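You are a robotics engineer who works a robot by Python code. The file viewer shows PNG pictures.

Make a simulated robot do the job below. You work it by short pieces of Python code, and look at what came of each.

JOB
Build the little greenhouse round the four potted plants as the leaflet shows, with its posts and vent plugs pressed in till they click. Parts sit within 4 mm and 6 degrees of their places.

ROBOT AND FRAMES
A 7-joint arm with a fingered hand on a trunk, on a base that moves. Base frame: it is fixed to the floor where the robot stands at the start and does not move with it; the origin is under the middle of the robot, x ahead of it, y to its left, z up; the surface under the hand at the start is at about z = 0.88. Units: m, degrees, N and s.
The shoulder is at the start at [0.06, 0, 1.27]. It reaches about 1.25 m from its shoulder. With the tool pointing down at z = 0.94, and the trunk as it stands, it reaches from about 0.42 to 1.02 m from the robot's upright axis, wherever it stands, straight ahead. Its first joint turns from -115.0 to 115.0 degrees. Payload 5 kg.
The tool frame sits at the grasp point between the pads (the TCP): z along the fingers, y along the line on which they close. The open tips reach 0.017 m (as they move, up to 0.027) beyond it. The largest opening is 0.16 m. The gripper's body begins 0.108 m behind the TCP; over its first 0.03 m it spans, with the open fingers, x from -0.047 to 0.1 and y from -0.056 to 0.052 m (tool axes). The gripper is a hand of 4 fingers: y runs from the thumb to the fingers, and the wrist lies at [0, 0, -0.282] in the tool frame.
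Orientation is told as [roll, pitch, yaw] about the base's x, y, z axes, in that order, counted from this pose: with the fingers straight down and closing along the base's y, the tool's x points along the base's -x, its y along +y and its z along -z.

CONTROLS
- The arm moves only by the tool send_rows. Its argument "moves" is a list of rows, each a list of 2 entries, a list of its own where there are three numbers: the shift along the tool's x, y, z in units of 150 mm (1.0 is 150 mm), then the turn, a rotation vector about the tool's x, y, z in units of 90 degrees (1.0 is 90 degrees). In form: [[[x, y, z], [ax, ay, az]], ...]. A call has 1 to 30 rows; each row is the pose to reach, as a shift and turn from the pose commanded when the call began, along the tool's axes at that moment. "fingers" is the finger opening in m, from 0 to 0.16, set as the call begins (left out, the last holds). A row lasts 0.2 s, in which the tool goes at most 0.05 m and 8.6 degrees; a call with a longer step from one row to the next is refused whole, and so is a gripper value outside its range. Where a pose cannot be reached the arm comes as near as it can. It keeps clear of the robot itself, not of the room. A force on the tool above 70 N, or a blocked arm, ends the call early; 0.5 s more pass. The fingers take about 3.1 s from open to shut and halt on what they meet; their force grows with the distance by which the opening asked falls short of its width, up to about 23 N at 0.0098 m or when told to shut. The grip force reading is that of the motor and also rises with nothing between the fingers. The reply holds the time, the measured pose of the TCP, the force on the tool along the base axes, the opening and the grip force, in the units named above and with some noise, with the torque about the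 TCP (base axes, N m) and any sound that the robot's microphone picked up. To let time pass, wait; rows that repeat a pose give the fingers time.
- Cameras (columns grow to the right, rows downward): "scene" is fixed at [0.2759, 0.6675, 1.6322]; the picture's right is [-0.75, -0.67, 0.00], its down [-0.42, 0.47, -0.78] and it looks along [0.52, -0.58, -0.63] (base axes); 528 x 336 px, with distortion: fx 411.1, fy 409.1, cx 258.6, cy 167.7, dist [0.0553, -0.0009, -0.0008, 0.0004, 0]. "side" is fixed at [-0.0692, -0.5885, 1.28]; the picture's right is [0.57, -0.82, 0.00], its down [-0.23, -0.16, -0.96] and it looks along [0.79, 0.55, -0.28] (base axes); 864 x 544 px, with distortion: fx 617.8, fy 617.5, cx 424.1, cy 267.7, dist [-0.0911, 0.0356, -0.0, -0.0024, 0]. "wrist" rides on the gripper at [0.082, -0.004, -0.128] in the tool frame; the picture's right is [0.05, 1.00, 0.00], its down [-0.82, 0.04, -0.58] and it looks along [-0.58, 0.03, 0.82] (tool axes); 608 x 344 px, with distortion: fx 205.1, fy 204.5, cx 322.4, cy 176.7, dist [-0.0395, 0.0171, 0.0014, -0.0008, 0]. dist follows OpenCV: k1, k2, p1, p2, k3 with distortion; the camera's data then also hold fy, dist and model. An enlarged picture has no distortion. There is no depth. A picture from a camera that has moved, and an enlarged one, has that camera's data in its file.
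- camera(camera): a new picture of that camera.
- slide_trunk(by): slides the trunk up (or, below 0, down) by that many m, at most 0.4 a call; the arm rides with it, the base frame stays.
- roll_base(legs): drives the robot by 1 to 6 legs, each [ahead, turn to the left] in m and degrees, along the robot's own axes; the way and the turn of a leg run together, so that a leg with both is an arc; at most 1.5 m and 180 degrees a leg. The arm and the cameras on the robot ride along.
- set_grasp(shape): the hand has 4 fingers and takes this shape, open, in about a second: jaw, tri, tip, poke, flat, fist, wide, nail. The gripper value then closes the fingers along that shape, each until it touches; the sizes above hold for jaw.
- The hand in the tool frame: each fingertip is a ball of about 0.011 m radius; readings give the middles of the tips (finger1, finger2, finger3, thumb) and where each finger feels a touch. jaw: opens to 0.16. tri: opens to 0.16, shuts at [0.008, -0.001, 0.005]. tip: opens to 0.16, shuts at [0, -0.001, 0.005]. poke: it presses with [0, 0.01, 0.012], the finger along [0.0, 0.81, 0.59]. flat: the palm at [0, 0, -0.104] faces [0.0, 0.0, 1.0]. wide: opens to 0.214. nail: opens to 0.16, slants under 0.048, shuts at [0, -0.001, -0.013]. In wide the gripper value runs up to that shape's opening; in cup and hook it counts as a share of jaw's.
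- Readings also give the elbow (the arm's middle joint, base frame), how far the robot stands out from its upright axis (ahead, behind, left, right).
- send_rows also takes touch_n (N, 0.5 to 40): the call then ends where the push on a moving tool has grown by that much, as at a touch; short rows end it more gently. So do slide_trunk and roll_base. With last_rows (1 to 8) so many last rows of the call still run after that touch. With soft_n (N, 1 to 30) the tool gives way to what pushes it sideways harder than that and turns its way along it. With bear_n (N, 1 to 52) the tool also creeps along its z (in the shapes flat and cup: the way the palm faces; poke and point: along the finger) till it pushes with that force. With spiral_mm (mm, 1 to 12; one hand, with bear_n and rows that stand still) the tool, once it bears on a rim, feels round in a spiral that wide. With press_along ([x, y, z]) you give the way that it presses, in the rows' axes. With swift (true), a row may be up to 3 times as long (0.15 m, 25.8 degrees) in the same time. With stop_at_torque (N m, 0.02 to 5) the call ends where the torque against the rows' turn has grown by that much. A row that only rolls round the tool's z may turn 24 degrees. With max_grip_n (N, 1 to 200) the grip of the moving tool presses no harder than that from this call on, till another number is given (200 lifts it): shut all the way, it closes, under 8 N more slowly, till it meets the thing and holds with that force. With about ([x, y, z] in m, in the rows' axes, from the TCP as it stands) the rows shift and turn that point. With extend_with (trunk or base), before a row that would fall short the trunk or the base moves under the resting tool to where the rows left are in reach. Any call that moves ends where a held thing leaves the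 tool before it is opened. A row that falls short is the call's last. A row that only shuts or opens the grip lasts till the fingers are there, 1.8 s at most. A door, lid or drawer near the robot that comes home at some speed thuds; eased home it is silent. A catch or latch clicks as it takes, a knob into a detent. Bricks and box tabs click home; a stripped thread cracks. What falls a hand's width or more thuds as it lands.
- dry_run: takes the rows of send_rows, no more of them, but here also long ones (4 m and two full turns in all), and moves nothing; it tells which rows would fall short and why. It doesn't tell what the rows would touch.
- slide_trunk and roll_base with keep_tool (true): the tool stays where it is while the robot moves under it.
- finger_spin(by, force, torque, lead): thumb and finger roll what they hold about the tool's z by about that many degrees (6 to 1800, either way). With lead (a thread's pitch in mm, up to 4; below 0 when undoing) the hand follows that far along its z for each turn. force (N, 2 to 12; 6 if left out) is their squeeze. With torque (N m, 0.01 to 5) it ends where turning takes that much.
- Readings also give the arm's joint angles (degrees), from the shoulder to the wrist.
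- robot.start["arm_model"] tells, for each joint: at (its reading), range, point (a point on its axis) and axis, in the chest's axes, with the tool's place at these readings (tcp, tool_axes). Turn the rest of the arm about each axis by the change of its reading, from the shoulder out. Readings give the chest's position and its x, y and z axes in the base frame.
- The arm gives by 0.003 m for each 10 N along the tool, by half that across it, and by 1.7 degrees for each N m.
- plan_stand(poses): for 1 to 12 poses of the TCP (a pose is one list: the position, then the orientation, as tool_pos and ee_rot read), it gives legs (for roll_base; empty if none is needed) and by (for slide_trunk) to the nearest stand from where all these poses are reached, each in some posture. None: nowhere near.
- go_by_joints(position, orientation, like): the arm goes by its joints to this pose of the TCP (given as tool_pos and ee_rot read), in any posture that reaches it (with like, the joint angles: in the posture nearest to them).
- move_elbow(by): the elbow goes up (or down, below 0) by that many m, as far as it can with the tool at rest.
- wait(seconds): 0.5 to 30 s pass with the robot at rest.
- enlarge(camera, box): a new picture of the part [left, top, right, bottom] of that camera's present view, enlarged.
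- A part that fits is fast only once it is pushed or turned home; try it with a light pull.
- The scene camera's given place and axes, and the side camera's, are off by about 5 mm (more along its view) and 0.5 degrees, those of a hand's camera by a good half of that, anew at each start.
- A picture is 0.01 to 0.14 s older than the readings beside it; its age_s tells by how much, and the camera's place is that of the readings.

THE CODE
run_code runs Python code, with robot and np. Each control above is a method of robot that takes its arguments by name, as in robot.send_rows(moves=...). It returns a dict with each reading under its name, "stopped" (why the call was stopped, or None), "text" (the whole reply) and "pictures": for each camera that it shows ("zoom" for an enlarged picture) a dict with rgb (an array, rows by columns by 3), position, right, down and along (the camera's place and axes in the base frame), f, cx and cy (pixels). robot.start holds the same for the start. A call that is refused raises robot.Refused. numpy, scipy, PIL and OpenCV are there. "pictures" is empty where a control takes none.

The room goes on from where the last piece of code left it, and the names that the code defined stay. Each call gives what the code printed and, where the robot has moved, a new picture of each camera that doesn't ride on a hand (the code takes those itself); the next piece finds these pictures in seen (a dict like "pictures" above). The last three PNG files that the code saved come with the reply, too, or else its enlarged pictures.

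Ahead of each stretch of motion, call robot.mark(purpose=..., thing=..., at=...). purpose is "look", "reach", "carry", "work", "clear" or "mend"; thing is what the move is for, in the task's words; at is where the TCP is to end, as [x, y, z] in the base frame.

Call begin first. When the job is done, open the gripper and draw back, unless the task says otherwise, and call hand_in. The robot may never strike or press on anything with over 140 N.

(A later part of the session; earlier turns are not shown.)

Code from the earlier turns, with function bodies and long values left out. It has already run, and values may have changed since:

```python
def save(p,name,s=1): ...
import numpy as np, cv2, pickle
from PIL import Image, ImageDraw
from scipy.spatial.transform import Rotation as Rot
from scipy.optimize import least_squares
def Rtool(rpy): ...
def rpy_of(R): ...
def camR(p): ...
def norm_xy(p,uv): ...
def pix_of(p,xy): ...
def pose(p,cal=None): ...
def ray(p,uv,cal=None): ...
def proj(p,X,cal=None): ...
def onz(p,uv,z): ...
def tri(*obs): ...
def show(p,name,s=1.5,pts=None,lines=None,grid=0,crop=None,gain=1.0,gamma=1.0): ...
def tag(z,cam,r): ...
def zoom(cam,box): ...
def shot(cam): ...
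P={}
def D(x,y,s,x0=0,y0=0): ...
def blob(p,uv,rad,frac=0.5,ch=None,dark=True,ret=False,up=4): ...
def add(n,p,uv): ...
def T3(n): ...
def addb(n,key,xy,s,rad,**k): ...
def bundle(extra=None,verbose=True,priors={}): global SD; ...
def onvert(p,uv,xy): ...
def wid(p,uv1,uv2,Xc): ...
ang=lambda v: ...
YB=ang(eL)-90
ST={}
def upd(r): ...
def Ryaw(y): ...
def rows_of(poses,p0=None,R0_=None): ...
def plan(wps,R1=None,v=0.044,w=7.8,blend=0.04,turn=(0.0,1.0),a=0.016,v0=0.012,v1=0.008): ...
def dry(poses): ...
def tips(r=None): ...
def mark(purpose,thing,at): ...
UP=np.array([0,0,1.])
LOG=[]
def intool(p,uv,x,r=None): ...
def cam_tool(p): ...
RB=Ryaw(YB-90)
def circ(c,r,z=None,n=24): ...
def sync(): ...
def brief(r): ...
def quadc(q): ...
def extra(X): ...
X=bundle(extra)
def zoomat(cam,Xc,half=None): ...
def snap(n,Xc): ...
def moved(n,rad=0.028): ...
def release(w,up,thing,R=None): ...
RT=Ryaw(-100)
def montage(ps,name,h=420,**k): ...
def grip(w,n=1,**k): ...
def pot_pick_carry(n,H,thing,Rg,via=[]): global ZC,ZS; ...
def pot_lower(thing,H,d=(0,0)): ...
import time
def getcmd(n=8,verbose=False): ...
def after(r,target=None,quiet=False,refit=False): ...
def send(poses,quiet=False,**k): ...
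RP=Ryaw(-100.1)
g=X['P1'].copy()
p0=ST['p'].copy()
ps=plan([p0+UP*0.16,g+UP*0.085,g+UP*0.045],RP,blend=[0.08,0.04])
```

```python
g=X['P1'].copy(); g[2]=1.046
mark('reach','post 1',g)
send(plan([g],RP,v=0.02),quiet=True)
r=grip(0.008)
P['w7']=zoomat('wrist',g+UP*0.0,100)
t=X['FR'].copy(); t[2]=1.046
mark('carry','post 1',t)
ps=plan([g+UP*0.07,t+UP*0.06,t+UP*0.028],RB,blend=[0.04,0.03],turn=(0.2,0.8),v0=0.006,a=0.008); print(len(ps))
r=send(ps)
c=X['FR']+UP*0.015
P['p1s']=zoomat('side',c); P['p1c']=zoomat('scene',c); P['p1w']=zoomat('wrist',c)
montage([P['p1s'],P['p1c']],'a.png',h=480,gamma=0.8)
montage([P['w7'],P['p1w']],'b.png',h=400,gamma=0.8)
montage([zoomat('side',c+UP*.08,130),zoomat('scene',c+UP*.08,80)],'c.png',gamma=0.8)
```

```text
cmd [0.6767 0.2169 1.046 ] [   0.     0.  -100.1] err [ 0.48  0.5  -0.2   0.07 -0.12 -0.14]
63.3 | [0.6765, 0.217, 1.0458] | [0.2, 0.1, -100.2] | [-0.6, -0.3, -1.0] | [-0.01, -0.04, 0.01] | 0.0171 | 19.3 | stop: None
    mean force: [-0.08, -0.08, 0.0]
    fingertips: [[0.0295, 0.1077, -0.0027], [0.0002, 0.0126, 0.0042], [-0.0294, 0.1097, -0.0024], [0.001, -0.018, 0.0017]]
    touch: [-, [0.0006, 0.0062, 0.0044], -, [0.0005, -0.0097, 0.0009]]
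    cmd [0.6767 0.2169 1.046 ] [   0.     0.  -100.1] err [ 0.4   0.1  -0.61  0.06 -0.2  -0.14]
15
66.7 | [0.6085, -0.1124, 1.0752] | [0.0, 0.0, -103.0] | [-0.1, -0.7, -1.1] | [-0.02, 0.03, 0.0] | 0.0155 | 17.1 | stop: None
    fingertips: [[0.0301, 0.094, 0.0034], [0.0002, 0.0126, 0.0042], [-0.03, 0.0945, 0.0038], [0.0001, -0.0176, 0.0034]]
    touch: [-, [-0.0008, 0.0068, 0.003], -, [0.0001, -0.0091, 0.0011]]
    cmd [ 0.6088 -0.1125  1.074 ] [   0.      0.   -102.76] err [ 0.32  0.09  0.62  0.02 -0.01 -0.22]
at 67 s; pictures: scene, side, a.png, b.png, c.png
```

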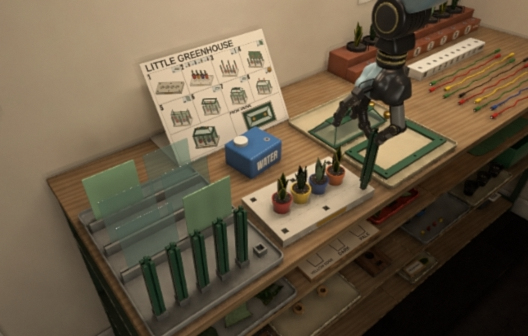

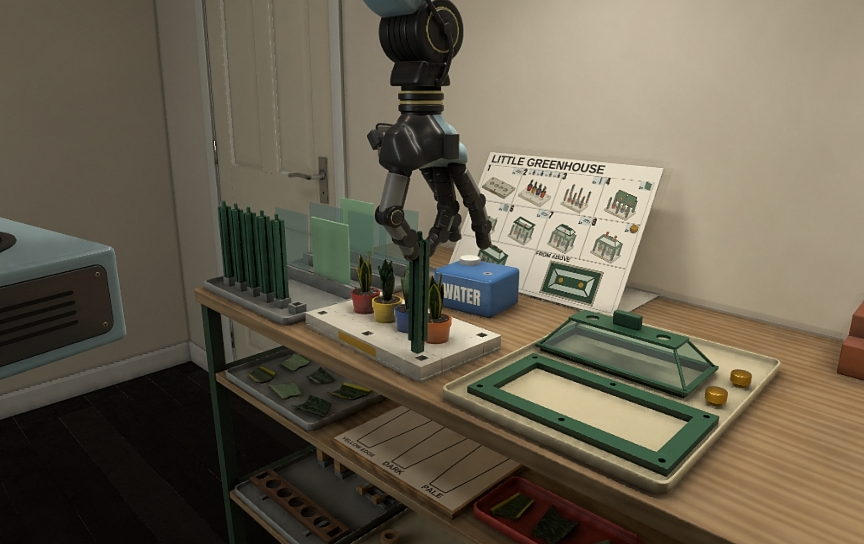

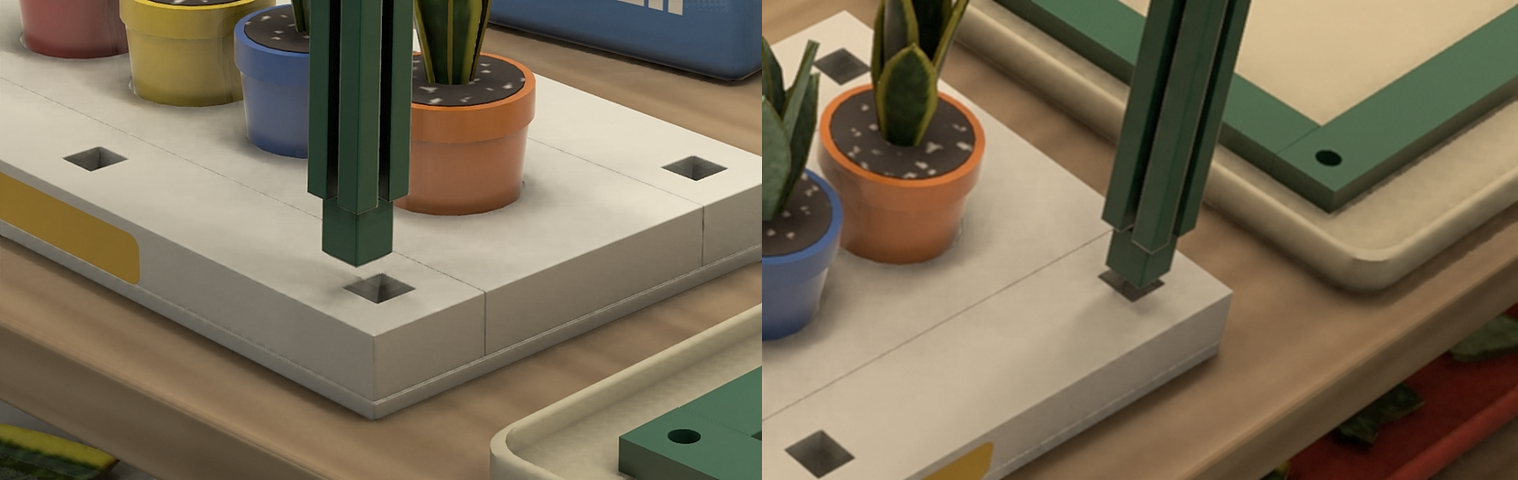

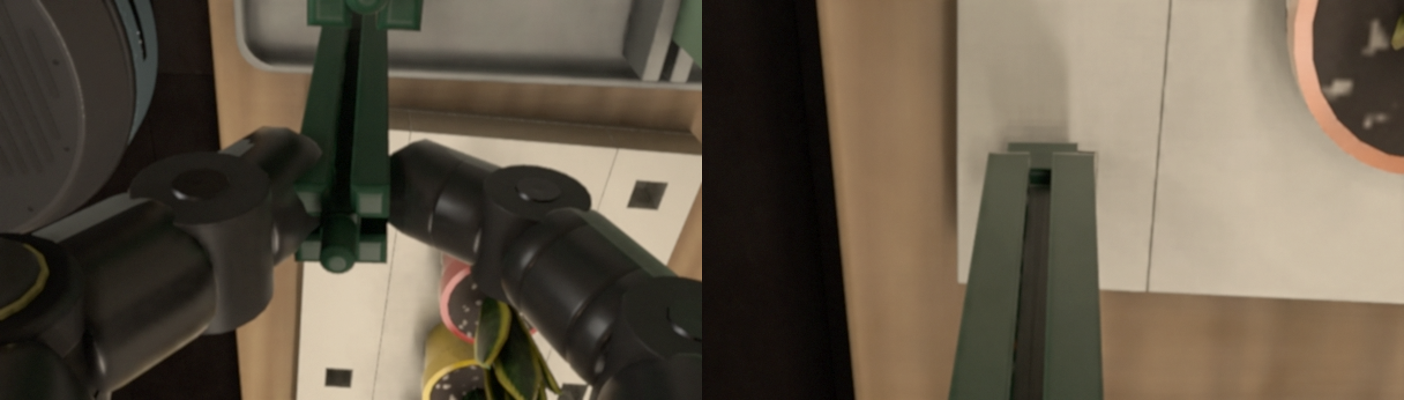

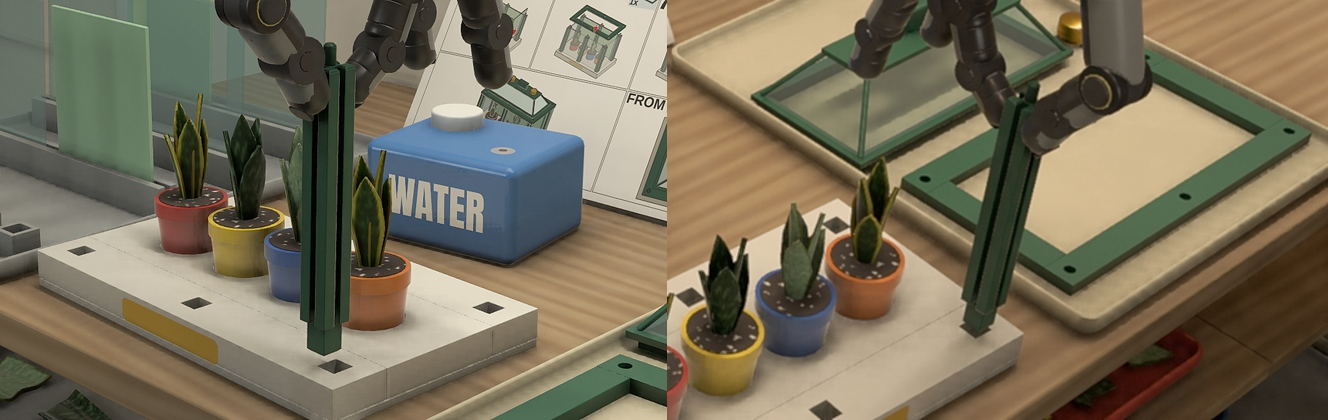

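```python
lib5=r'''
def feat(p,sig=1.0):
    k=('F',sig)
    if k not in p:
        a=(p['rgb'].astype(np.float32)/255)**0.8; p[k]=cv2.GaussianBlur(a,(0,0),sig)
    return p[k]
def samp(F,uv):
    sh=uv.shape[:-1]; m=uv.reshape(1,-1,2).astype(np.float32); out=[]
    for i in range(0,m.shape[1],30000): out.append(cv2.remap(F,m[:,i:i+30000,0],m[:,i:i+30000,1],cv2.INTER_LINEAR,borderMode=cv2.BORDER_REPLICATE)[0])
    return np.concatenate(out).reshape(sh+(-1,))
def seg_pts(segs,step):
    Pn=[];T=[];I=[]
    for j,(A,B) in enumerate(segs):
        A,B=np.array(A,float),np.array(B,float); L=np.linalg.norm(B-A); n=max(2,int(L/step)); t=(np.arange(n)+.5)/n
        Pn.append(A+t[:,None]*(B-A)); T.append(np.tile((B-A)/L,(n,1))); I+=[j]*n
    return np.vstack(Pn),np.vstack(T),np.array(I)
def normals(p,Q,T):
    uv=proj(p,Q); t=proj(p,Q+T*1e-4)-uv; t/=np.linalg.norm(t,axis=1)[:,None]+1e-12
    H,W=p['rgb'].shape[:2]; ok=(uv[:,0]>3)&(uv[:,0]<W-4)&(uv[:,1]>3)&(uv[:,1]<H-4)
    return uv,np.c_[-t[:,1],t[:,0]],t,ok
def escore(p,Q,T,sig=2.0,cap=0.05):
    uv,n,t,ok=normals(p,Q,T); F=feat(p,sig); g=np.linalg.norm(samp(F,uv+n)-samp(F,uv-n),axis=1)/2*sig
    return (np.minimum(g,cap)*ok).sum()/cap
def measure(p,Q,T,w,sig=0.8,thr=0.006):
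    uv,n,t,ok=normals(p,Q,T); s=np.arange(-w-1,w+1.01,0.25); F=feat(p,sig)
    pr=sum(samp(F,uv[:,None]+s[None,:,None]*n[:,None]+k*t[:,None]) for k in (-2,-1,0,1,2))/5
    g=np.linalg.norm(pr[:,4:]-pr[:,:-4],axis=2); s=s[2:-2]
    gw=g*np.exp(-0.5*(s/(0.9*w))**2)
    pk=np.zeros_like(g,bool); pk[:,1:-1]=(g[:,1:-1]>=g[:,:-2])&(g[:,1:-1]>=g[:,2:])
    i=np.argmax(gw*pk,1); r=np.arange(len(i)); gm=g[r,i]; ok&=pk[r,i]&(gm>thr)
    wt=np.clip(g-0.6*gm[:,None],0,None)*(np.abs(s[None]-s[i][:,None])<=1.6); off=(wt*s).sum(1)/(wt.sum(1)+1e-9)
    return uv+off[:,None]*n,n,ok,np.clip(gm/0.04,0,1)
def fit_edges(views,model,x0,prior,ws=(1.6,1.0,0.6,0.5),step=0.002,thr=0.006,verbose=True,vis=None):
    """model(x,p)->list of segments (base frame); ws: search widths in mm"""
    x=np.array(x0,float); x0=x.copy(); prior=np.array(prior,float)
    for w in ws:
        data=[]
        for p in views:
            segs=model(x,p)
            if not len(segs): continue
            ns=[max(2,int(np.linalg.norm(np.subtract(B,A))/step)) for A,B in segs]
            Q,T,I=seg_pts(segs,step); tt=np.concatenate([(np.arange(n)+.5)/n for n in ns])
            o,Rc=pose(p); ppm=p['f']/np.median((Q-o)@Rc[:,2])/1000
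            m,n,ok,wt=measure(p,Q,T,max(w*ppm,1.5),thr=thr)
            if vis is not None: ok&=vis(p,Q)
            data.append((p,x.copy(),I[ok],tt[ok],m[ok],n[ok],wt[ok],ppm))
        def res(y):
            r=[]
            for p,xs,I,tt,m,n,wt,ppm in data:
                S=np.array(model(y,p)); 
                if len(I): r.append(((proj(p,S[I,0]+tt[:,None]*(S[I,1]-S[I,0]))-m)*n).sum(1)/ppm*wt/0.25)
            return np.concatenate(r+[(y-x0)/prior])
        s=least_squares(res,x,x_scale=prior,loss='cauchy',f_scale=max(w,0.8)); x=s.x
    r=s.fun[:-len(x)]; sd=np.sqrt(np.diag(np.linalg.pinv(s.jac.T@s.jac)))
    if verbose: print('    fit: n',[len(d[2]) for d in data],'med|r| mm',round(float(np.median(np.abs(r))*.25),3),'inl',round(float((np.abs(r)<1.2).mean()),2))
    return x,sd
def Rz(a): return Rot.from_euler('z',a,degrees=True).as_matrix()
def objR(x,yaw): return Rot.from_rotvec([x[3],x[4],0],degrees=True).as_matrix()@Rz(yaw+x[5])
'''
open('lib5.py','w').write(lib5); exec(lib5)
# post: x=[shoulder centre xyz, tilt x, tilt y, yaw, half width, groove half, tenon half, tenon length]
def post_model(x,p,top=0.115,tenon=True,bot=0.003):
    R=objR(x,YB); o=x[:3]; h,gv,th,tl=x[6:10]; cam=R.T@(pose(p)[0]-o); S=[]
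    if p['cam']=='wrist':
        k=np.argmax(np.abs(cam[:2])); sg=np.sign(cam[k]); a=np.eye(3)[k]*sg; b=np.eye(3)[1-k]
        for s in (-1,1):
            S.append((a*h+b*s*(h+.0002)+UP*bot,a*h+b*s*(h+.0002)+UP*top)); S.append((a*h+b*s*gv+UP*0.02,a*h+b*s*gv+UP*top))
        if tenon: S.append((a*th-b*.006-UP*tl,a*th+b*.006-UP*tl))
    else:
        sx,sy=np.sign(cam[:2]); V=lambda a,b,z:np.array([a*sx,b*sy,z])
        for a,b in ((h,-h),(-h,h),(h,gv),(h,-gv),(gv,h),(-gv,h)): S.append((V(a,b,bot),V(a,b,top)))
        if tenon:
            for a,b in ((th,-th),(-th,th)): S.append((V(a,b,-tl+.001),V(a,b,-0.006)))
            S.append((V(th,-th*.9,-tl),V(th,th*.9,-tl))); S.append((V(-th*.9,th,-tl),V(th*.9,th,-tl)))
    return [(o+R@A,o+R@B) for A,B in S]
PD=np.array([0.0098,0.0026,0.007,0.016])
def post_coarse(views,grip_pt,L,model=post_model):
    best=None; dat=[]
    def mk(tx,ty,dx=0,dy=0):
        x=np.r_[0,0,0,tx,ty,0,PD]; x[:3]=grip_pt+[dx,dy,0]-objR(x,YB)@UP*L; return x
    def sc(x,sig): return sum(escore(p,*seg_pts(model(x,p),0.004)[:2],sig=sig) for p in views)
    c=sorted([(sc(mk(a,b),3.0),a,b) for a in np.arange(-4.2,4.21,.35) for b in np.arange(-4.2,4.21,.35)],reverse=True)[:3]
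    from scipy.optimize import minimize
    rs=[minimize(lambda v:-sc(mk(v[0],v[1],v[2]/1000,v[3]/1000),2.0),[a,b,0,0],method='Nelder-Mead',options=dict(initial_simplex=np.array([a,b,0,0])+np.vstack([np.zeros(4),np.diag([.3,.3,.8,.8])]),xatol=.03,fatol=.3)) for _,a,b in c]
    v=min(rs,key=lambda r:r.fun).x; return mk(v[0],v[1],v[2]/1000,v[3]/1000)
def post_views(c):
    return [zoomat('side',c+UP*0.01),zoomat('side',c+UP*0.085),zoomat('scene',c+UP*0.05,50),zoomat('wrist',c+UP*0.05,80)]
t0=time.time()
V=post_views(X['FR']+UP*0.028)
gp=tips()[[1,3]].mean(0); gp=ST['p']+ST['R']@np.array(ST['r']['fingertips'])[[1,3]].mean(0)
x=post_coarse(V[:3],gp,0.1385); print(x,time.time()-t0)
x,sd=fit_edges(V[:3],post_model,x,[.003]*3+[2,2,3]+[.0005,.0005,.0005,.003]); print(x,sd,time.time()-t0)
def overlay(V,model,x,name,h=400,**k):
    ims=[]
    for p in V:
        show(p,'/tmp/t.bmp',h/p['rgb'].shape[0],lines=[list(s) for s in model(x,p)],**k); ims.append(Image.open('/tmp/t.bmp').copy())
    return ims
def grid(ims,name,cols=2):
    w=max(i.width for i in ims); h=max(i.height for i in ims); im=Image.new('RGB',(w*cols,h*(-(-len(ims)//cols))))
    for j,i in enumerate(ims): im.paste(i,(w*(j%cols),h*(j//cols)))
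    im.save(name)
def mid(im,f=0.4): return im.crop((int(im.width*(.5-f/2)),0,int(im.width*(.5+f/2)),im.height))
grid([mid(i,.35) for i in overlay(V,post_model,x,'',h=650,gamma=0.7)],'a.png',4)
```

```text
[ 0.6044 -0.1089  0.9317  1.3737  0.4991  0.      0.0098  0.0026  0.007   0.016 ] 11.610461235046387
    fit: n [255, 285, 352] med|r| mm 0.115 inl 0.95
[ 0.6054 -0.1079  0.9314  1.7319 -0.2286  2.2818  0.01    0.0021  0.0069  0.0164] [0.     0.0001 0.0022 0.0367 0.0349 0.2589 0.     0.     0.     0.0022] 12.314662456512451
at 67 s; pictures: a.png
```

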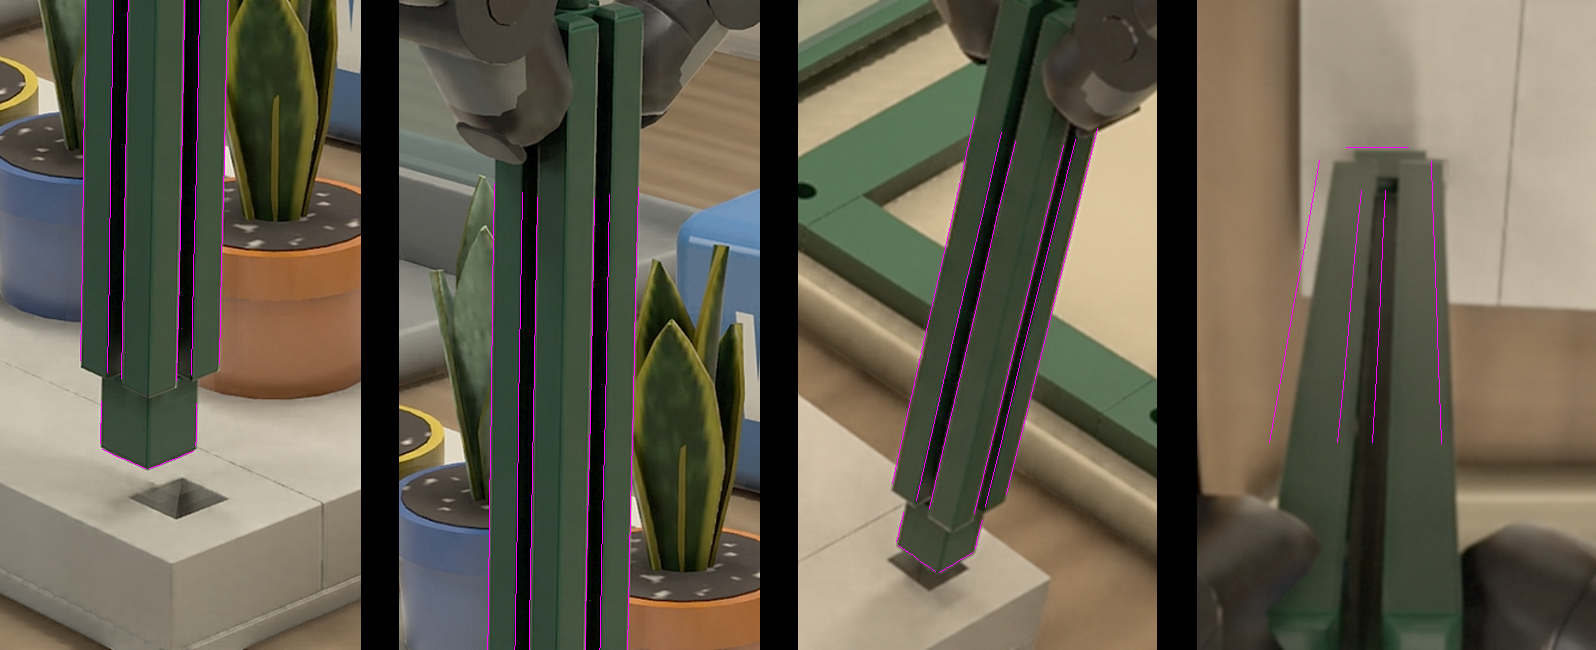

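```python
PD=np.array([0.0100,0.0021,0.0069,0.0164])
SOCK={'FL':(-.065,.13),'FM':(-.065,0),'FR':(-.065,-.13),'BL':(.065,.13),'BM':(.065,0),'BR':(.065,-.13)}
def plate_model(x,p,which=('FL','FM','FR','BL','BM','BR'),outline=True):
    R=Rz(x[3]); o=x[:3]; S=[]; h=x[4]
    for n in which:
        c=np.r_[SOCK[n],0]
        for a,b in ((0,1),(1,0)):
            for s in (-1,1):
                e=np.eye(3); S.append((c+e[a]*s*h-e[b]*.0055,c+e[a]*s*h+e[b]*.0055))
    if outline:
        a,b=x[5],x[6]
        S+=[((-a,-b+.005,0),(-a,b-.005,0)),((-a+.005,-b,0),(a-.005,-b,0)),((-a+.005,b,0),(a-.005,b,0)),((a,-b+.005,0),(a,b-.005,0))]
    return [(o+R@np.array(A),o+R@np.array(B)) for A,B in S]
Cp=np.mean([X[n] for n in SOCK],0); YB=ang(X['FL']+X['BL']-X['FR']-X['BR'])-90
PL0,sd=fit_edges([P['sb'],P['cb']],plate_model,np.r_[Cp,YB,.0073,.0865,.152],[.002]*3+[1,.0005,.002,.002],ws=(1,.6,.5),step=0.0025); print(Cp,YB,PL0)
def plate_now(x0=None):
    x0=PL0 if x0 is None else x0
    Vp=[zoom('side',[295,265,511,401]),zoom('scene',[238,150,386,250])]
    x,sd=fit_edges(Vp,plate_model,x0,[.002,.002,.00005,1,.00002,.00002,.00002],ws=(1.5,.8,.5),step=0.0025)
    print('    plate shift mm',((x-PL0)[:3]*1000).round(2),'deg',round(x[3]-PL0[3],2)); return x
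PL=plate_now()
def sock(n): return PL[:3]+Rz(PL[3])@np.r_[SOCK[n],0]
def post_report(x,n):
    R=objR(x,YB); f=x[:3]-R@UP*x[9]; d=(f-sock(n))*1000
    print(f'    post {n}: foot off {d.round(2)} tilt {x[3:5].round(2)} yaw {x[5]+YB-PL[3]:.2f}'); return d
def to_pose(o,R,o2,R2):
    Q=R2@R.T; return o2+Q@(ST['p']-o),Q@ST['R']
def lerp(A,B,f):
    return A[0]+(B[0]-A[0])*f,A[1]@Rot.from_rotvec(Rot.from_matrix(A[1].T@B[1]).as_rotvec()*f).as_matrix()
PRI=[.003]*3+[2,2,3]+[.0001,.0001,.0001,.00002]
x[6:]=PD; x,sd=fit_edges(V[:3],post_model,x,PRI); post_report(x,'FR')
tg=to_pose(x[:3],objR(x,YB),sock('FR')+UP*(PD[3]+0.003),Rz(PL[3])); print(tg[0],rpy_of(tg[1]))
mark('carry','post 1',tg[0]-UP*0.0194)
A=(ST['p'],ST['R']); r=send([lerp(A,tg,f) for f in (.3,.7,1)])
V=post_views(sock('FR')+UP*0.02)
x,sd=fit_edges(V[:3],post_model,np.r_[sock('FR')+UP*(PD[3]+0.003),0,0,0,PD],PRI,ws=(2,1.2,.6,.5)); post_report(x,'FR')
grid([mid(i,.35) for i in overlay(V,lambda x,p:post_model(x,p)+plate_model(PL,p),x,'',h=560,gamma=0.7)],'a.png',4)
```

```text
fit: n [460, 448] med|r| mm 0.021 inl 0.99
[0.7007 0.0001 0.9043] -12.66422104089311 [  0.7007   0.0001   0.9043 -12.6848   0.0072   0.087    0.152 ]
    fit: n [428, 448] med|r| mm 0.029 inl 0.93
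    plate shift mm [ 0.   -0.02 -0.02] deg -0.01
    fit: n [255, 284, 354] med|r| mm 0.119 inl 0.94
    post FR: foot off [-3.3   5.04 10.69] tilt [ 1.74 -0.23] yaw 2.09
[ 0.6127 -0.1129  1.0664] [   0.159    -1.7431 -104.8501]
67.7 | [0.6144, -0.111, 1.0658] | [0.2, -1.8, -104.8] | [0.5, -0.3, -0.2] | [0.0, 0.02, 0.01] | 0.0155 | 17.0 | stop: None
    fingertips: [[0.0301, 0.094, 0.0034], [0.0002, 0.0126, 0.0042], [-0.03, 0.0945, 0.0038], [0.0001, -0.0176, 0.0034]]
    touch: [-, [-0.0004, 0.0056, 0.0038], -, [0.0002, -0.009, 0.0006]]
    cmd [ 0.6127 -0.1129  1.0664] [   0.16   -1.74 -104.85] err [ 1.9   1.38 -1.22 -0.05 -0.03 -0.08]
    fit: n [252, 282, 348] med|r| mm 0.112 inl 0.87
    post FR: foot off [1.68 0.33 1.91] tilt [ 0.17 -0.35] yaw -0.65
at 68 s; pictures: scene, side, a.png
```

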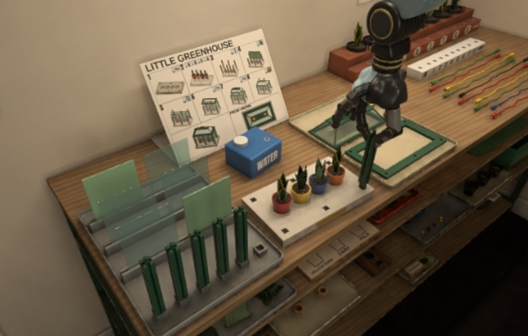

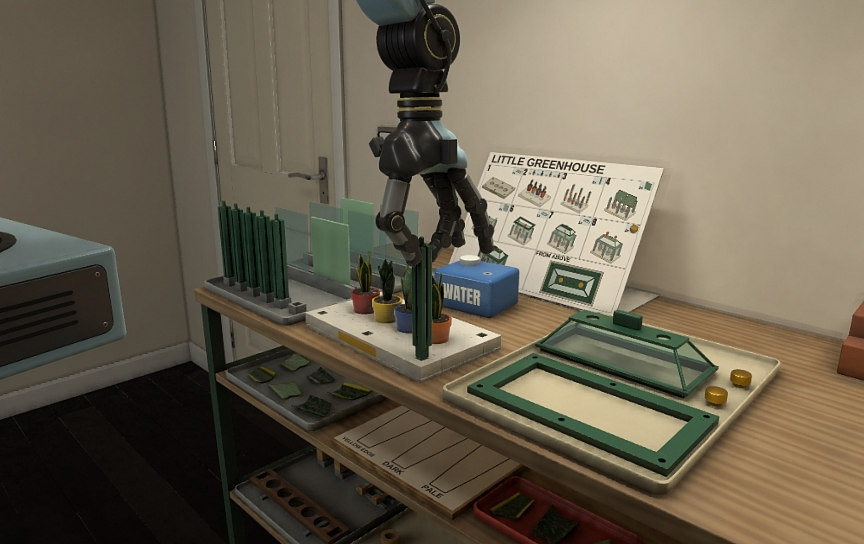

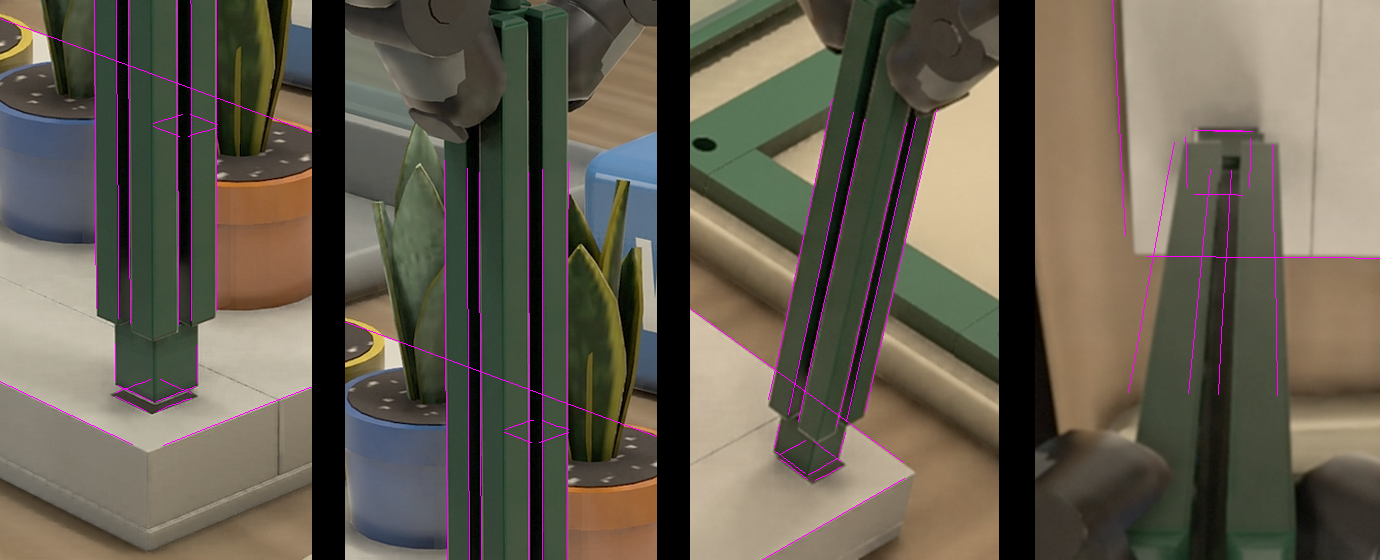

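```python
def post_meas(n,x0,show_=False):
    global V
    V=post_views(x0[:3]*[1,1,0]+UP*(x0[2]))
    x,sd=fit_edges(V[:3],post_model,x0,PRI,ws=(2,1.2,.6,.5),verbose=False)
    x,sd=fit_edges(V[:3],post_model,x,PRI,ws=(1.2,.6,.4)); d=post_report(x,n)
    if show_: grid([mid(i,.3) for i in overlay(V,lambda x,p:post_model(x,p)+plate_model(PL,p,[n],False),x,'',h=560,gamma=0.7)],'a.png',4)
    return x,d
x,d=post_meas('FR',x,True)
print(cam_tool(shot('wrist'))[0],ST['m'][0])
AM=robot.start['arm_model']
def fk(q,chest=None):
    R=np.eye(3); t=np.zeros(3); J=[]
    for qi,a0,pt,ax in zip(q,AM['at'],AM['point'],AM['axis']):
        pt=np.array(pt); ax=np.array(ax)/np.linalg.norm(ax); J.append((R@pt+t,R@ax))
        Q=Rot.from_rotvec(ax*np.radians(qi-a0)).as_matrix(); t=R@(pt-Q@pt)+t; R=R@Q
    p=R@np.array(AM['tcp'])+t; Jm=np.array([np.r_[np.cross(a,p-c),a] for c,a in J]).T
    return p+(0 if chest is None else np.array(chest)),R@np.array(AM['tool_axes']).T,Jm
for r,pc,Rc,e in LOG[-9:]:
    p_,R_,J=fk(r['joint angles'],r['chest position']); print(r['joint angles'],r['chest position'],((p_-pc)*1000).round(1),e.round(2))
```

```text
fit: n [250, 287, 350] med|r| mm 0.116 inl 0.86
    post FR: foot off [1.72 0.28 1.97] tilt [ 0.14 -0.37] yaw -0.73
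[ 0.6148 -0.112   1.0645] [ 0.6146 -0.1115  1.0651]
[28.7, 45.5, -0.7, 103.3, 1.2, 31.1, -20.2] [-0.0003, -0.001, 1.2702] [-0.9 -1.2 -1.1] [ 0.29 -0.52 -0.8   0.02 -0.22 -0.2 ]
[6.8, 40.5, -1.6, 109.5, 2.1, 30.0, 2.8] [-0.0004, -0.0008, 1.2702] [-1.1 -0.8 -0.2] [ 0.03  1.63  0.72  0.04 -0.08  0.06]
[7.0, 42.9, -1.4, 109.2, 2.2, 27.9, 2.7] [-0.0002, -0.0009, 1.2701] [-0.8 -0.4  0.5] [-0.48  0.19  0.2   0.04 -0.1   0.04]
[7.0, 43.0, -1.4, 109.2, 2.2, 27.8, 2.7] [-0.0002, -0.0009, 1.2701] [-0.9 -0.4 -0.6] [-0.21  0.34 -0.26  0.04 -0.1   0.04]
[-19.1, 32.0, 0.5, 103.8, -0.5, 44.2, 30.0] [-0.0002, -0.0005, 1.2711] [-0.9  0.2 -0.3] [ 0.57 -0.67 -1.91 -0.07 -0.06 -0.11]
[-19.1, 35.3, 0.4, 104.6, -0.5, 40.0, 30.0] [-0.0004, -0.0006, 1.2711] [-0.2 -0.5  1.3] [ 0.48  0.5  -0.2   0.07 -0.12 -0.14]
[-19.1, 35.3, 0.4, 104.7, -0.5, 39.8, 30.0] [-0.0002, -0.0006, 1.271] [-0.1 -0.5  0.6] [ 0.4   0.1  -0.61  0.06 -0.2  -0.14]
[8.7, 25.5, -3.5, 118.4, 2.6, 36.2, -1.0] [-0.0003, -0.0007, 1.2711] [-0.6 -0.9  0.9] [ 0.32  0.09  0.62  0.02 -0.01 -0.22]
[6.2, 26.6, -5.3, 118.1, 1.0, 35.3, 3.2] [0.0, -0.0008, 1.271] [-0.2 -0.4 -0.1] [ 1.9   1.38 -1.22 -0.05 -0.03 -0.08]
at 68 s; pictures: a.png
```

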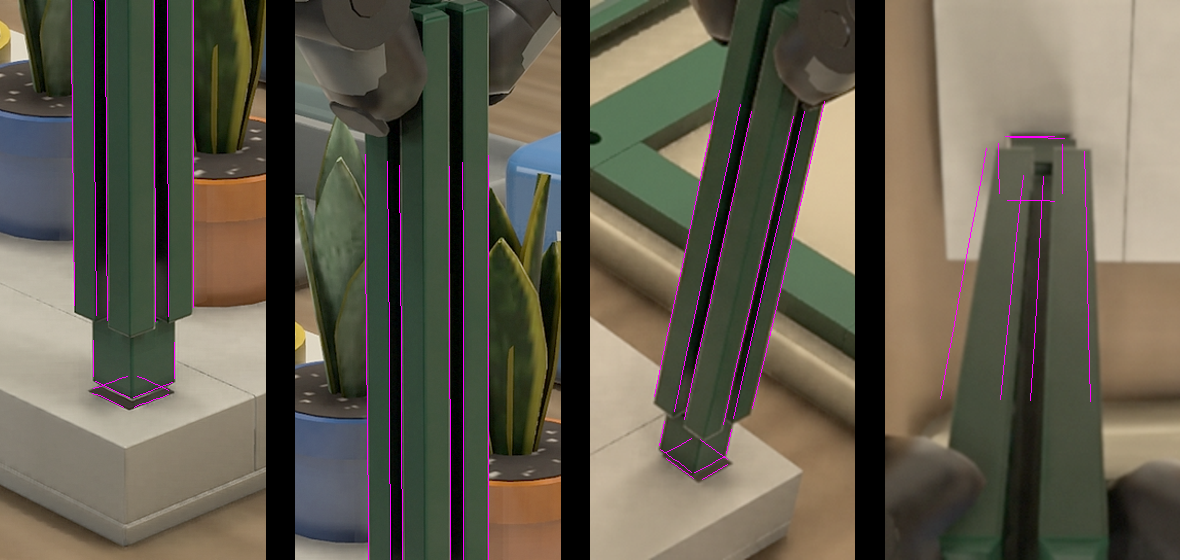

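```python
PATHS=[]
def send(poses,quiet=False,**k):
    assert len(poses)<=30,len(poses)
    q0=ST['r']['joint angles']; s0=(ST['p'].copy(),ST['R'].copy())
    r=robot.send_rows(moves=rows_of(poses),**k)
    after(r,poses[-1],quiet,refit=any(x in k for x in ('bear_n','soft_n','extend_with')))
    PATHS.append(dict(q0=q0,q1=r['joint angles'],s0=s0,poses=poses,end=(ST['p'].copy(),ST['R'].copy()),e=LOG[-1][3],F=r['ft_force'],stop=r['stopped']))
    return r
mark('carry','post 1',ST['p']-UP*0.018)
p0=ST['p'].copy(); dd=np.r_[-d[:2]/1000,-0.0007]
r=send([(p0+dd,ST['R'])],quiet=True); print(r['joint angles'])
x[:3]+=dd; x,d=post_meas('FR',x,True)
```

```text
cmd [ 0.611  -0.1131  1.0657] [   0.16   -1.74 -104.85] err [ 0.68  0.02 -1.03 -0.14 -0.13 -0.04]
[6.1, 26.5, -5.4, 118.3, 1.0, 35.1, 3.2]
    fit: n [254, 282, 352] med|r| mm 0.113 inl 0.87
    post FR: foot off [ 0.07 -0.27 -0.37] tilt [ 0.05 -0.21] yaw -0.68
at 68 s; pictures: scene, side, a.png
```

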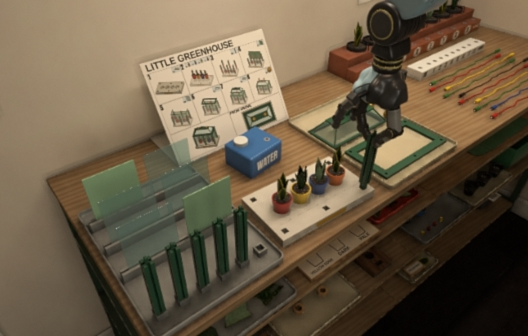

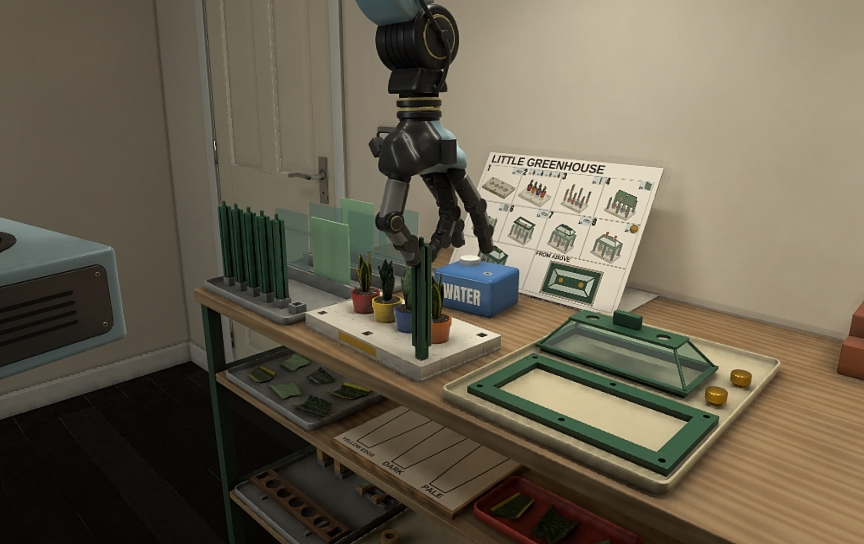

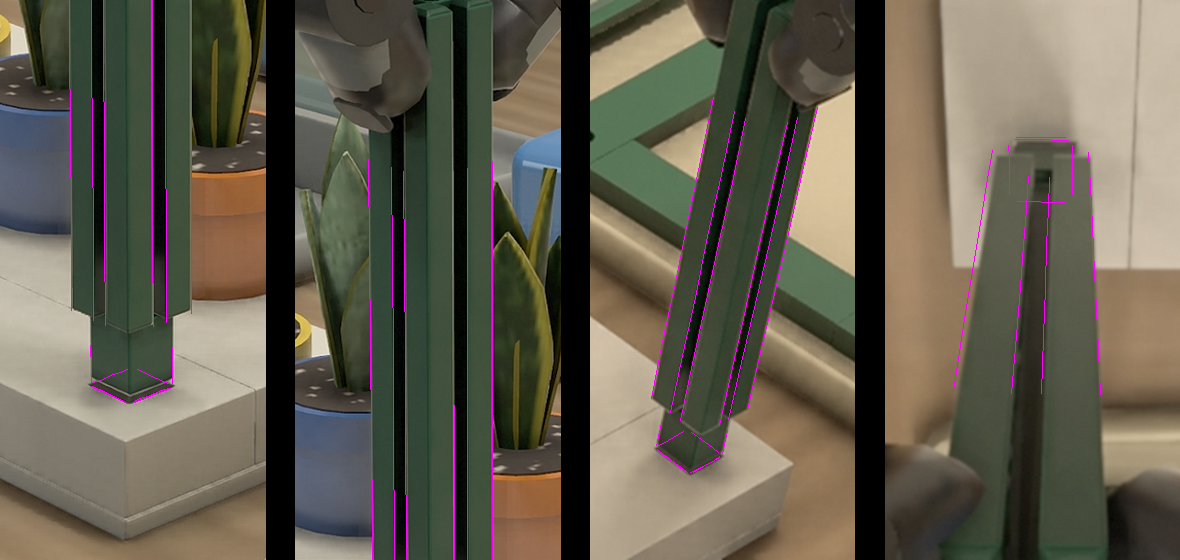

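```python
p0=ST['p'].copy(); R=ST['R']; mark('carry','post 1',p0-UP*0.0176)
ps=[(p0+[0,0.0002,0]-UP*z/1000,R) for z in (1,2,3,5,7.5,10,12,13.5,15,16,17,18,19)]
r=send(ps,touch_n=6)
def foot_pic(n,name='a.png'):
    c=sock(n)+UP*0.005
    a,b_=zoomat('side',c),zoomat('scene',c); ims=[]
    for p in (a,b_):
        u,v=proj(p,c)[0].astype(int); h=int(0.03*p['f']/np.linalg.norm(c-p['position']))
        show(p,'/tmp/t.bmp',200/h,crop=(max(u-h,0),max(v-h,0),u+h,v+h),gamma=0.7); ims.append(Image.open('/tmp/t.bmp').copy())
    grid(ims,name)
foot_pic('FR')
```

```text
71.1 | [0.6115, -0.1124, 1.048] | [0.3, -1.8, -104.8] | [0.1, -0.6, 0.9] | [0.04, 0.02, 0.0] | 0.0155 | 17.1 | stop: None
    fingertips: [[0.0301, 0.094, 0.0034], [0.0002, 0.0126, 0.0042], [-0.03, 0.0945, 0.0038], [0.0001, -0.0176, 0.0034]]
    touch: [-, [-0.0007, 0.0061, 0.0036], -, [-0.0002, -0.0089, 0.0012]]
    cmd [ 0.611  -0.1129  1.0467] [   0.16   -1.74 -104.85] err [ 0.38  0.05  0.47 -0.12 -0.09 -0.01]
at 71 s; pictures: scene, side, a.png
```

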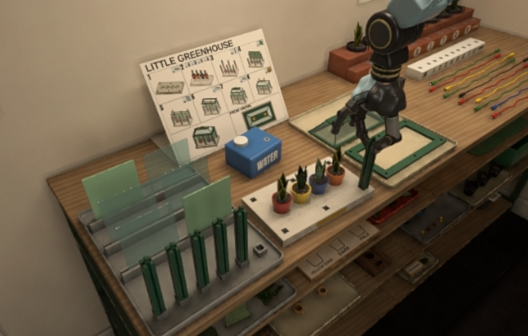

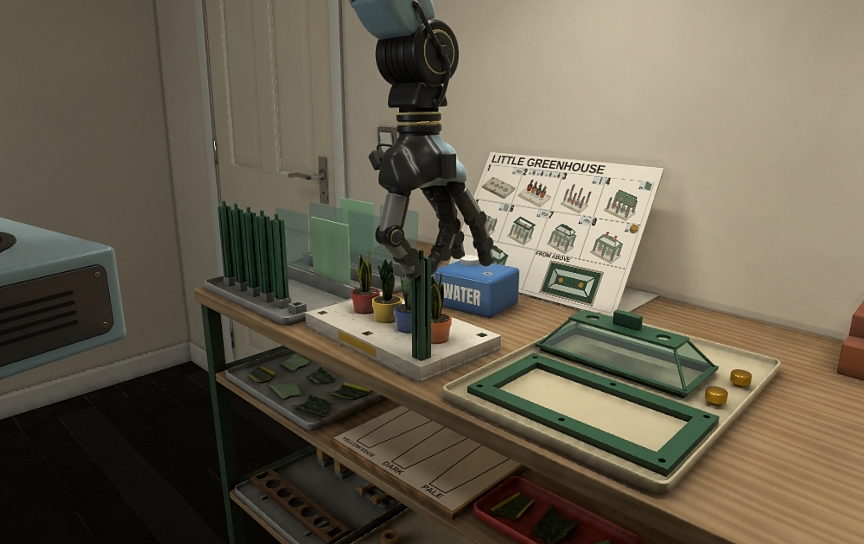

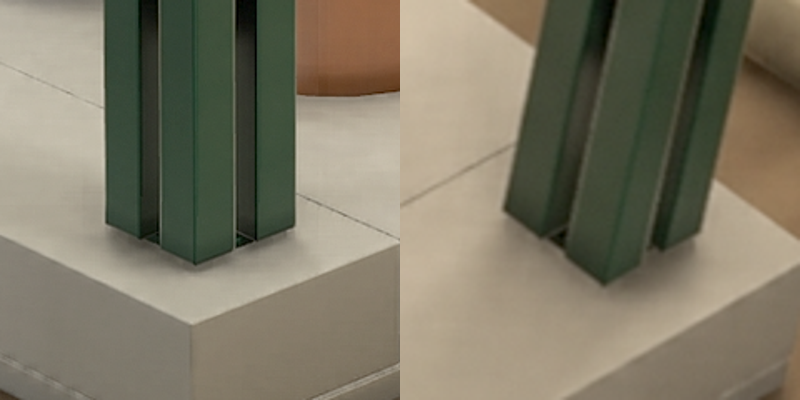

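```python
p0=ST['p'].copy(); R=ST['R']; mark('work','post 1',p0-UP*0.004)
ps=[(p0-UP*z/1000,R) for z in np.arange(1,9.1,1)]
r=send(ps,touch_n=18); print(r['text'][-300:])
foot_pic('FR')
```

```text
73.3 | [0.6127, -0.1128, 1.0452] | [0.4, -1.9, -104.9] | [0.3, 1.7, 16.2] | [-0.01, 0.04, -0.01] | 0.0163 | 19.1 | stop: None
    fingertips: [[0.0301, 0.094, 0.0034], [0.0002, 0.0126, 0.0042], [-0.03, 0.0945, 0.0038], [-0.0003, -0.0168, 0.002]]
    touch: [-, [-0.0004, 0.0053, 0.0041], -, [-0.0001, -0.0081, 0.0004]]
    heard: snap
    cmd [ 0.611  -0.1129  1.0377] [   0.16   -1.74 -104.85] err [ 1.71  0.22  6.76 -0.18 -0.28 -0.07]
 the tool's z of: [220.0, -230.0]
trunk travel left (down, up): [-0.626, 0.364]
robot x, y, heading: [-0.0011, 0.0028, 0.1]
stands out: [0.725, 0.31, 0.35, 0.35]
chest position: [-0.0001, 0.0006, 1.2702]
chest axes: [[1.0, 0.0001, 0.0005], [-0.0001, 1.0, -0.0003], [-0.0005, 0.0003, 1.0]]
heard: snap
at 73 s; pictures: scene, side, a.png
```

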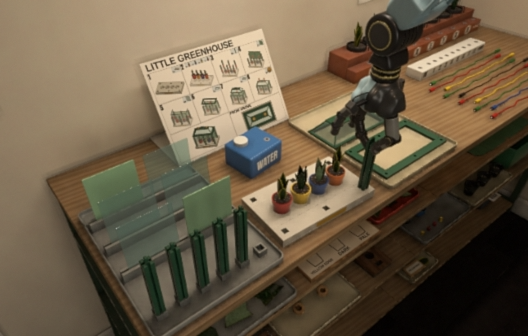

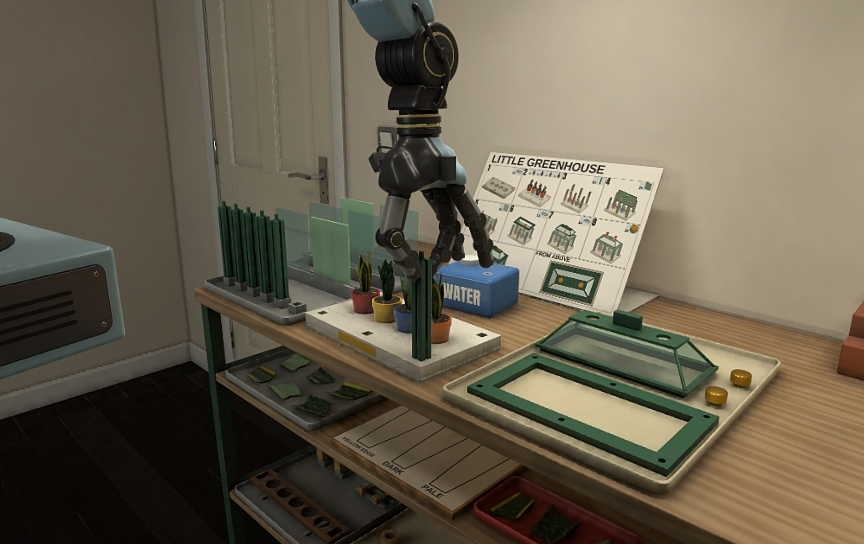

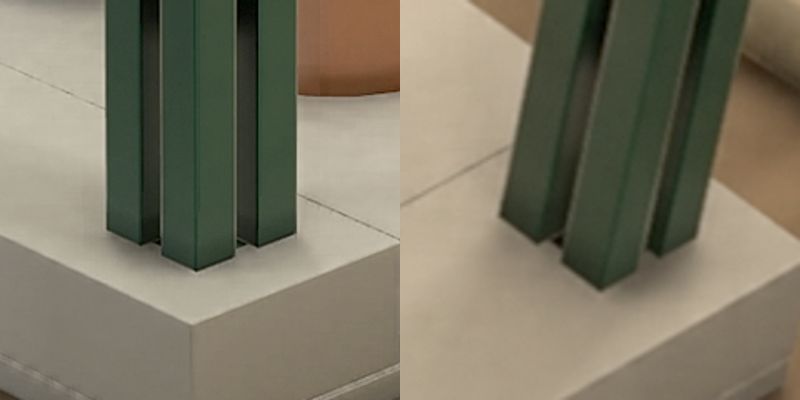

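```python
p0=ST['p'].copy(); R=ST['R']; t=p0.copy(); t[2]=1.0472; mark('work','post 1',t)
ps=[(p0+(t-p0)*f,R) for f in (.4,.75,.9,1,1)]
r=send(ps)
foot_pic('FR'); PL=plate_now()
```

```text
74.8 | [0.6128, -0.113, 1.0467] | [0.3, -1.8, -104.9] | [0.1, 0.0, -3.9] | [-0.01, -0.02, 0.01] | 0.0138 | 14.3 | stop: None
    fingertips: [[0.0301, 0.094, 0.0034], [-0.0003, 0.0141, 0.005], [-0.03, 0.0945, 0.0038], [0.0001, -0.0177, 0.0025]]
    touch: [-, [0.0002, 0.0056, 0.0044], -, [0.0007, -0.0087, 0.002]]
    cmd [ 0.611  -0.1129  1.0472] [   0.16   -1.74 -104.85] err [ 2.07  0.19 -0.84 -0.11 -0.12 -0.11]
    fit: n [409, 442] med|r| mm 0.032 inl 0.92
    plate shift mm [ 0.   -0.02 -0.03] deg -0.01
at 75 s; pictures: scene, side, a.png
```

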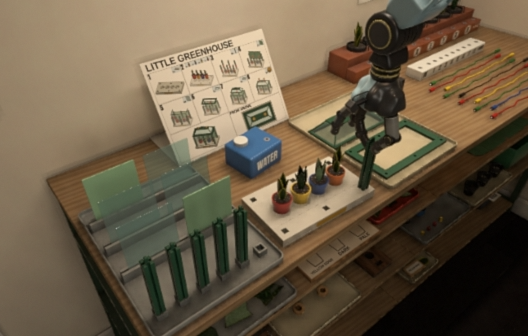

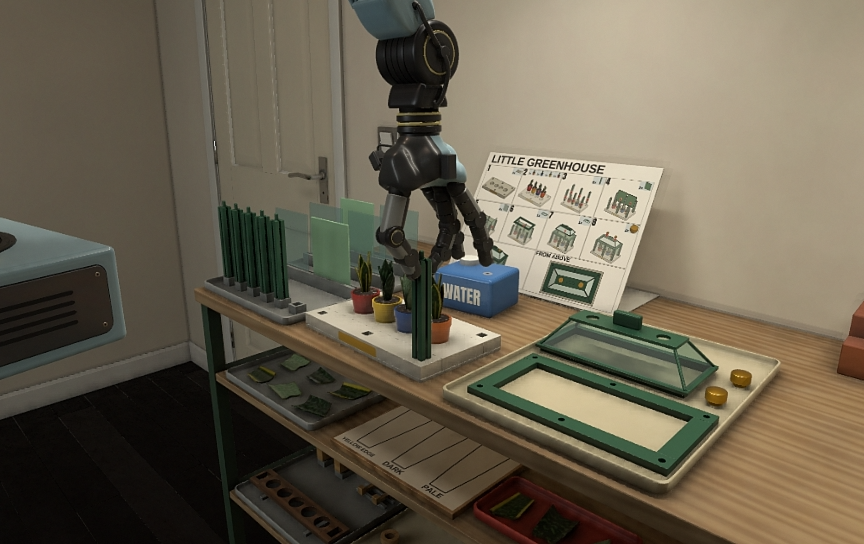

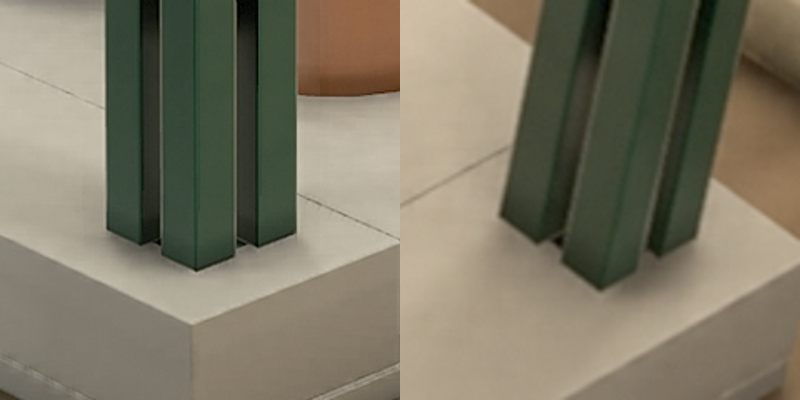

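```python
def post_pick(i,via=None):
    nm=f'post {i}'; g=X[f'P{i}']+RP@[0,0.002,0]; g[2]=1.046
    mark('reach',nm,g)
    ps=plan((via or [])+[g+UP*0.075,g],RP,blend=0.035,turn=(0,0.6),v1=0.006)
    r=send(ps,quiet=True)
    c=X[f'P{i}']*[1,1,0]+UP*0.93
    r=grip(0.008); return r
def post_carry(i,n,via=None):
    nm=f'post {i}'; g=ST['p'].copy(); t=sock(n)+RB@[0,0.002,0]; t[2]=1.046
    mark('carry',nm,t)
    ps=plan([g+UP*0.07]+(via or [])+[t+UP*0.06,t+UP*0.028],RB,blend=[0.04]+[0.06]*len(via or [])+[0.03],turn=(0.2,0.8),v0=0.006,a=0.008)
    return send(ps,quiet=True)
def post_model2(x,p): 
    S=post_model(x,p); return S[:-2]
def post_align(i,n):
    global V,PL
    V=post_views(sock(n)+UP*0.028)
    gp=ST['p']+ST['R']@np.array(ST['r']['fingertips'])[[1,3]].mean(0)
    x=post_coarse(V[:3],gp,0.1385); 
    x,sd=fit_edges(V[:3],post_model,x,PRI,verbose=False); x[6:]=PD; x,sd=fit_edges(V[:3],post_model,x,PRI,ws=(1,.6,.4)); d=post_report(x,n)
    ims=[mid(j,.25) for j in overlay([V[0],V[2]],post_model,x,'',h=560,gamma=0.7)]
    assert 8<d[2]<14 and np.abs(x[3:6]).max()<6, 'odd fit'
    o2=sock(n)+UP*(PD[3]+0.0035); tg=to_pose(x[:3],objR(x,YB),o2,Rz(PL[3]))
    mark('carry',f'post {i}',tg[0]-UP*0.02)
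    A=(ST['p'],ST['R']); r=send([lerp(A,tg,f) for f in (.3,.7,1)],quiet=True)
    V=post_views(o2); x=np.r_[o2,0,0,PL[3]-YB,PD]; pr=list(PRI); pr[2]=0.0003
    x,sd=fit_edges(V[:3],post_model2,x,pr,ws=(2,1.2,.6),verbose=False); x[6:]=PD; x,sd=fit_edges(V[:3],post_model2,x,pr,ws=(1,.6,.4)); d=post_report(x,n)
    ims+=[mid(j,.25) for j in overlay([V[0],V[2]],lambda x,p:post_model2(x,p)+plate_model(PL,p,[n],False),x,'',h=560,gamma=0.7)]
    grid(ims,'a.png',4); return x,d
def post_release(i):
    return release(0.044,UP*0.05,f'post {i}')
post_release(1)
assert moved('P2',0.012)<1
post_pick(2); post_carry(2,'FM'); x,d=post_align(2,'FM')
```

```text
77.1 | [0.61, -0.112, 1.0975] | [0.3, -1.8, -104.9] | [0.8, -0.3, 0.3] | [-0.01, 0.02, 0.0] | 0.0452 | 0.0 | stop: None
    fingertips: [[0.0296, 0.1247, -0.0148], [-0.0009, 0.032, 0.0058], [-0.0301, 0.1248, -0.0146], [-0.001, -0.0361, 0.0041]]
    cmd [ 0.611  -0.1129  1.0972] [   0.16   -1.74 -104.85] err [-0.04  1.46  0.34 -0.07 -0.16 -0.08]
moved P2 {'side': (np.float64(0.0), np.float64(0.0), 1.0), 'scene': (np.float64(0.0), np.float64(0.0), 1.0)}
    cmd [0.6871 0.2661 1.046 ] [   0.     0.  -100.1] err [-1.29  1.35 -0.8   0.06  0.13 -0.16]
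81.8 | [0.6858, 0.2677, 1.0456] | [-0.1, 0.0, -100.2] | [-0.1, 0.0, 1.2] | [-0.04, -0.02, -0.03] | 0.0148 | 17.5 | stop: None
    mean force: [0.15, 0.05, 0.14]
    fingertips: [[0.0304, 0.1132, -0.0056], [-0.0007, 0.0129, 0.0032], [-0.0299, 0.1127, -0.0067], [-0.0003, -0.0188, 0.0024]]
    touch: [-, [0.0, 0.0046, 0.0059], -, [0.0005, -0.0095, 0.0017]]
    cmd [0.6871 0.2661 1.046 ] [   0.     0.  -100.1] err [-0.9   1.3  -0.95  0.05  0.11 -0.16]
    cmd [0.6392 0.0139 1.074 ] [   0.      0.   -102.76] err [-0.55  1.02  0.01 -0.12  0.01  0.09]
    fit: n [269, 297, 353] med|r| mm 0.115 inl 0.94
    post FM: foot off [-4.31  3.58 10.51] tilt [1.34 1.  ] yaw 2.79
    cmd [0.6408 0.0139 1.0671] [   1.27   -1.09 -105.56] err [-1.11  0.02  0.14 -0.02 -0.18 -0.17]
    fit: n [256, 303, 339] med|r| mm 0.107 inl 0.91
    post FM: foot off [-0.63  0.8   3.5 ] tilt [ 0.26 -0.01] yaw -0.03
at 86 s; pictures: scene, side, a.png
```

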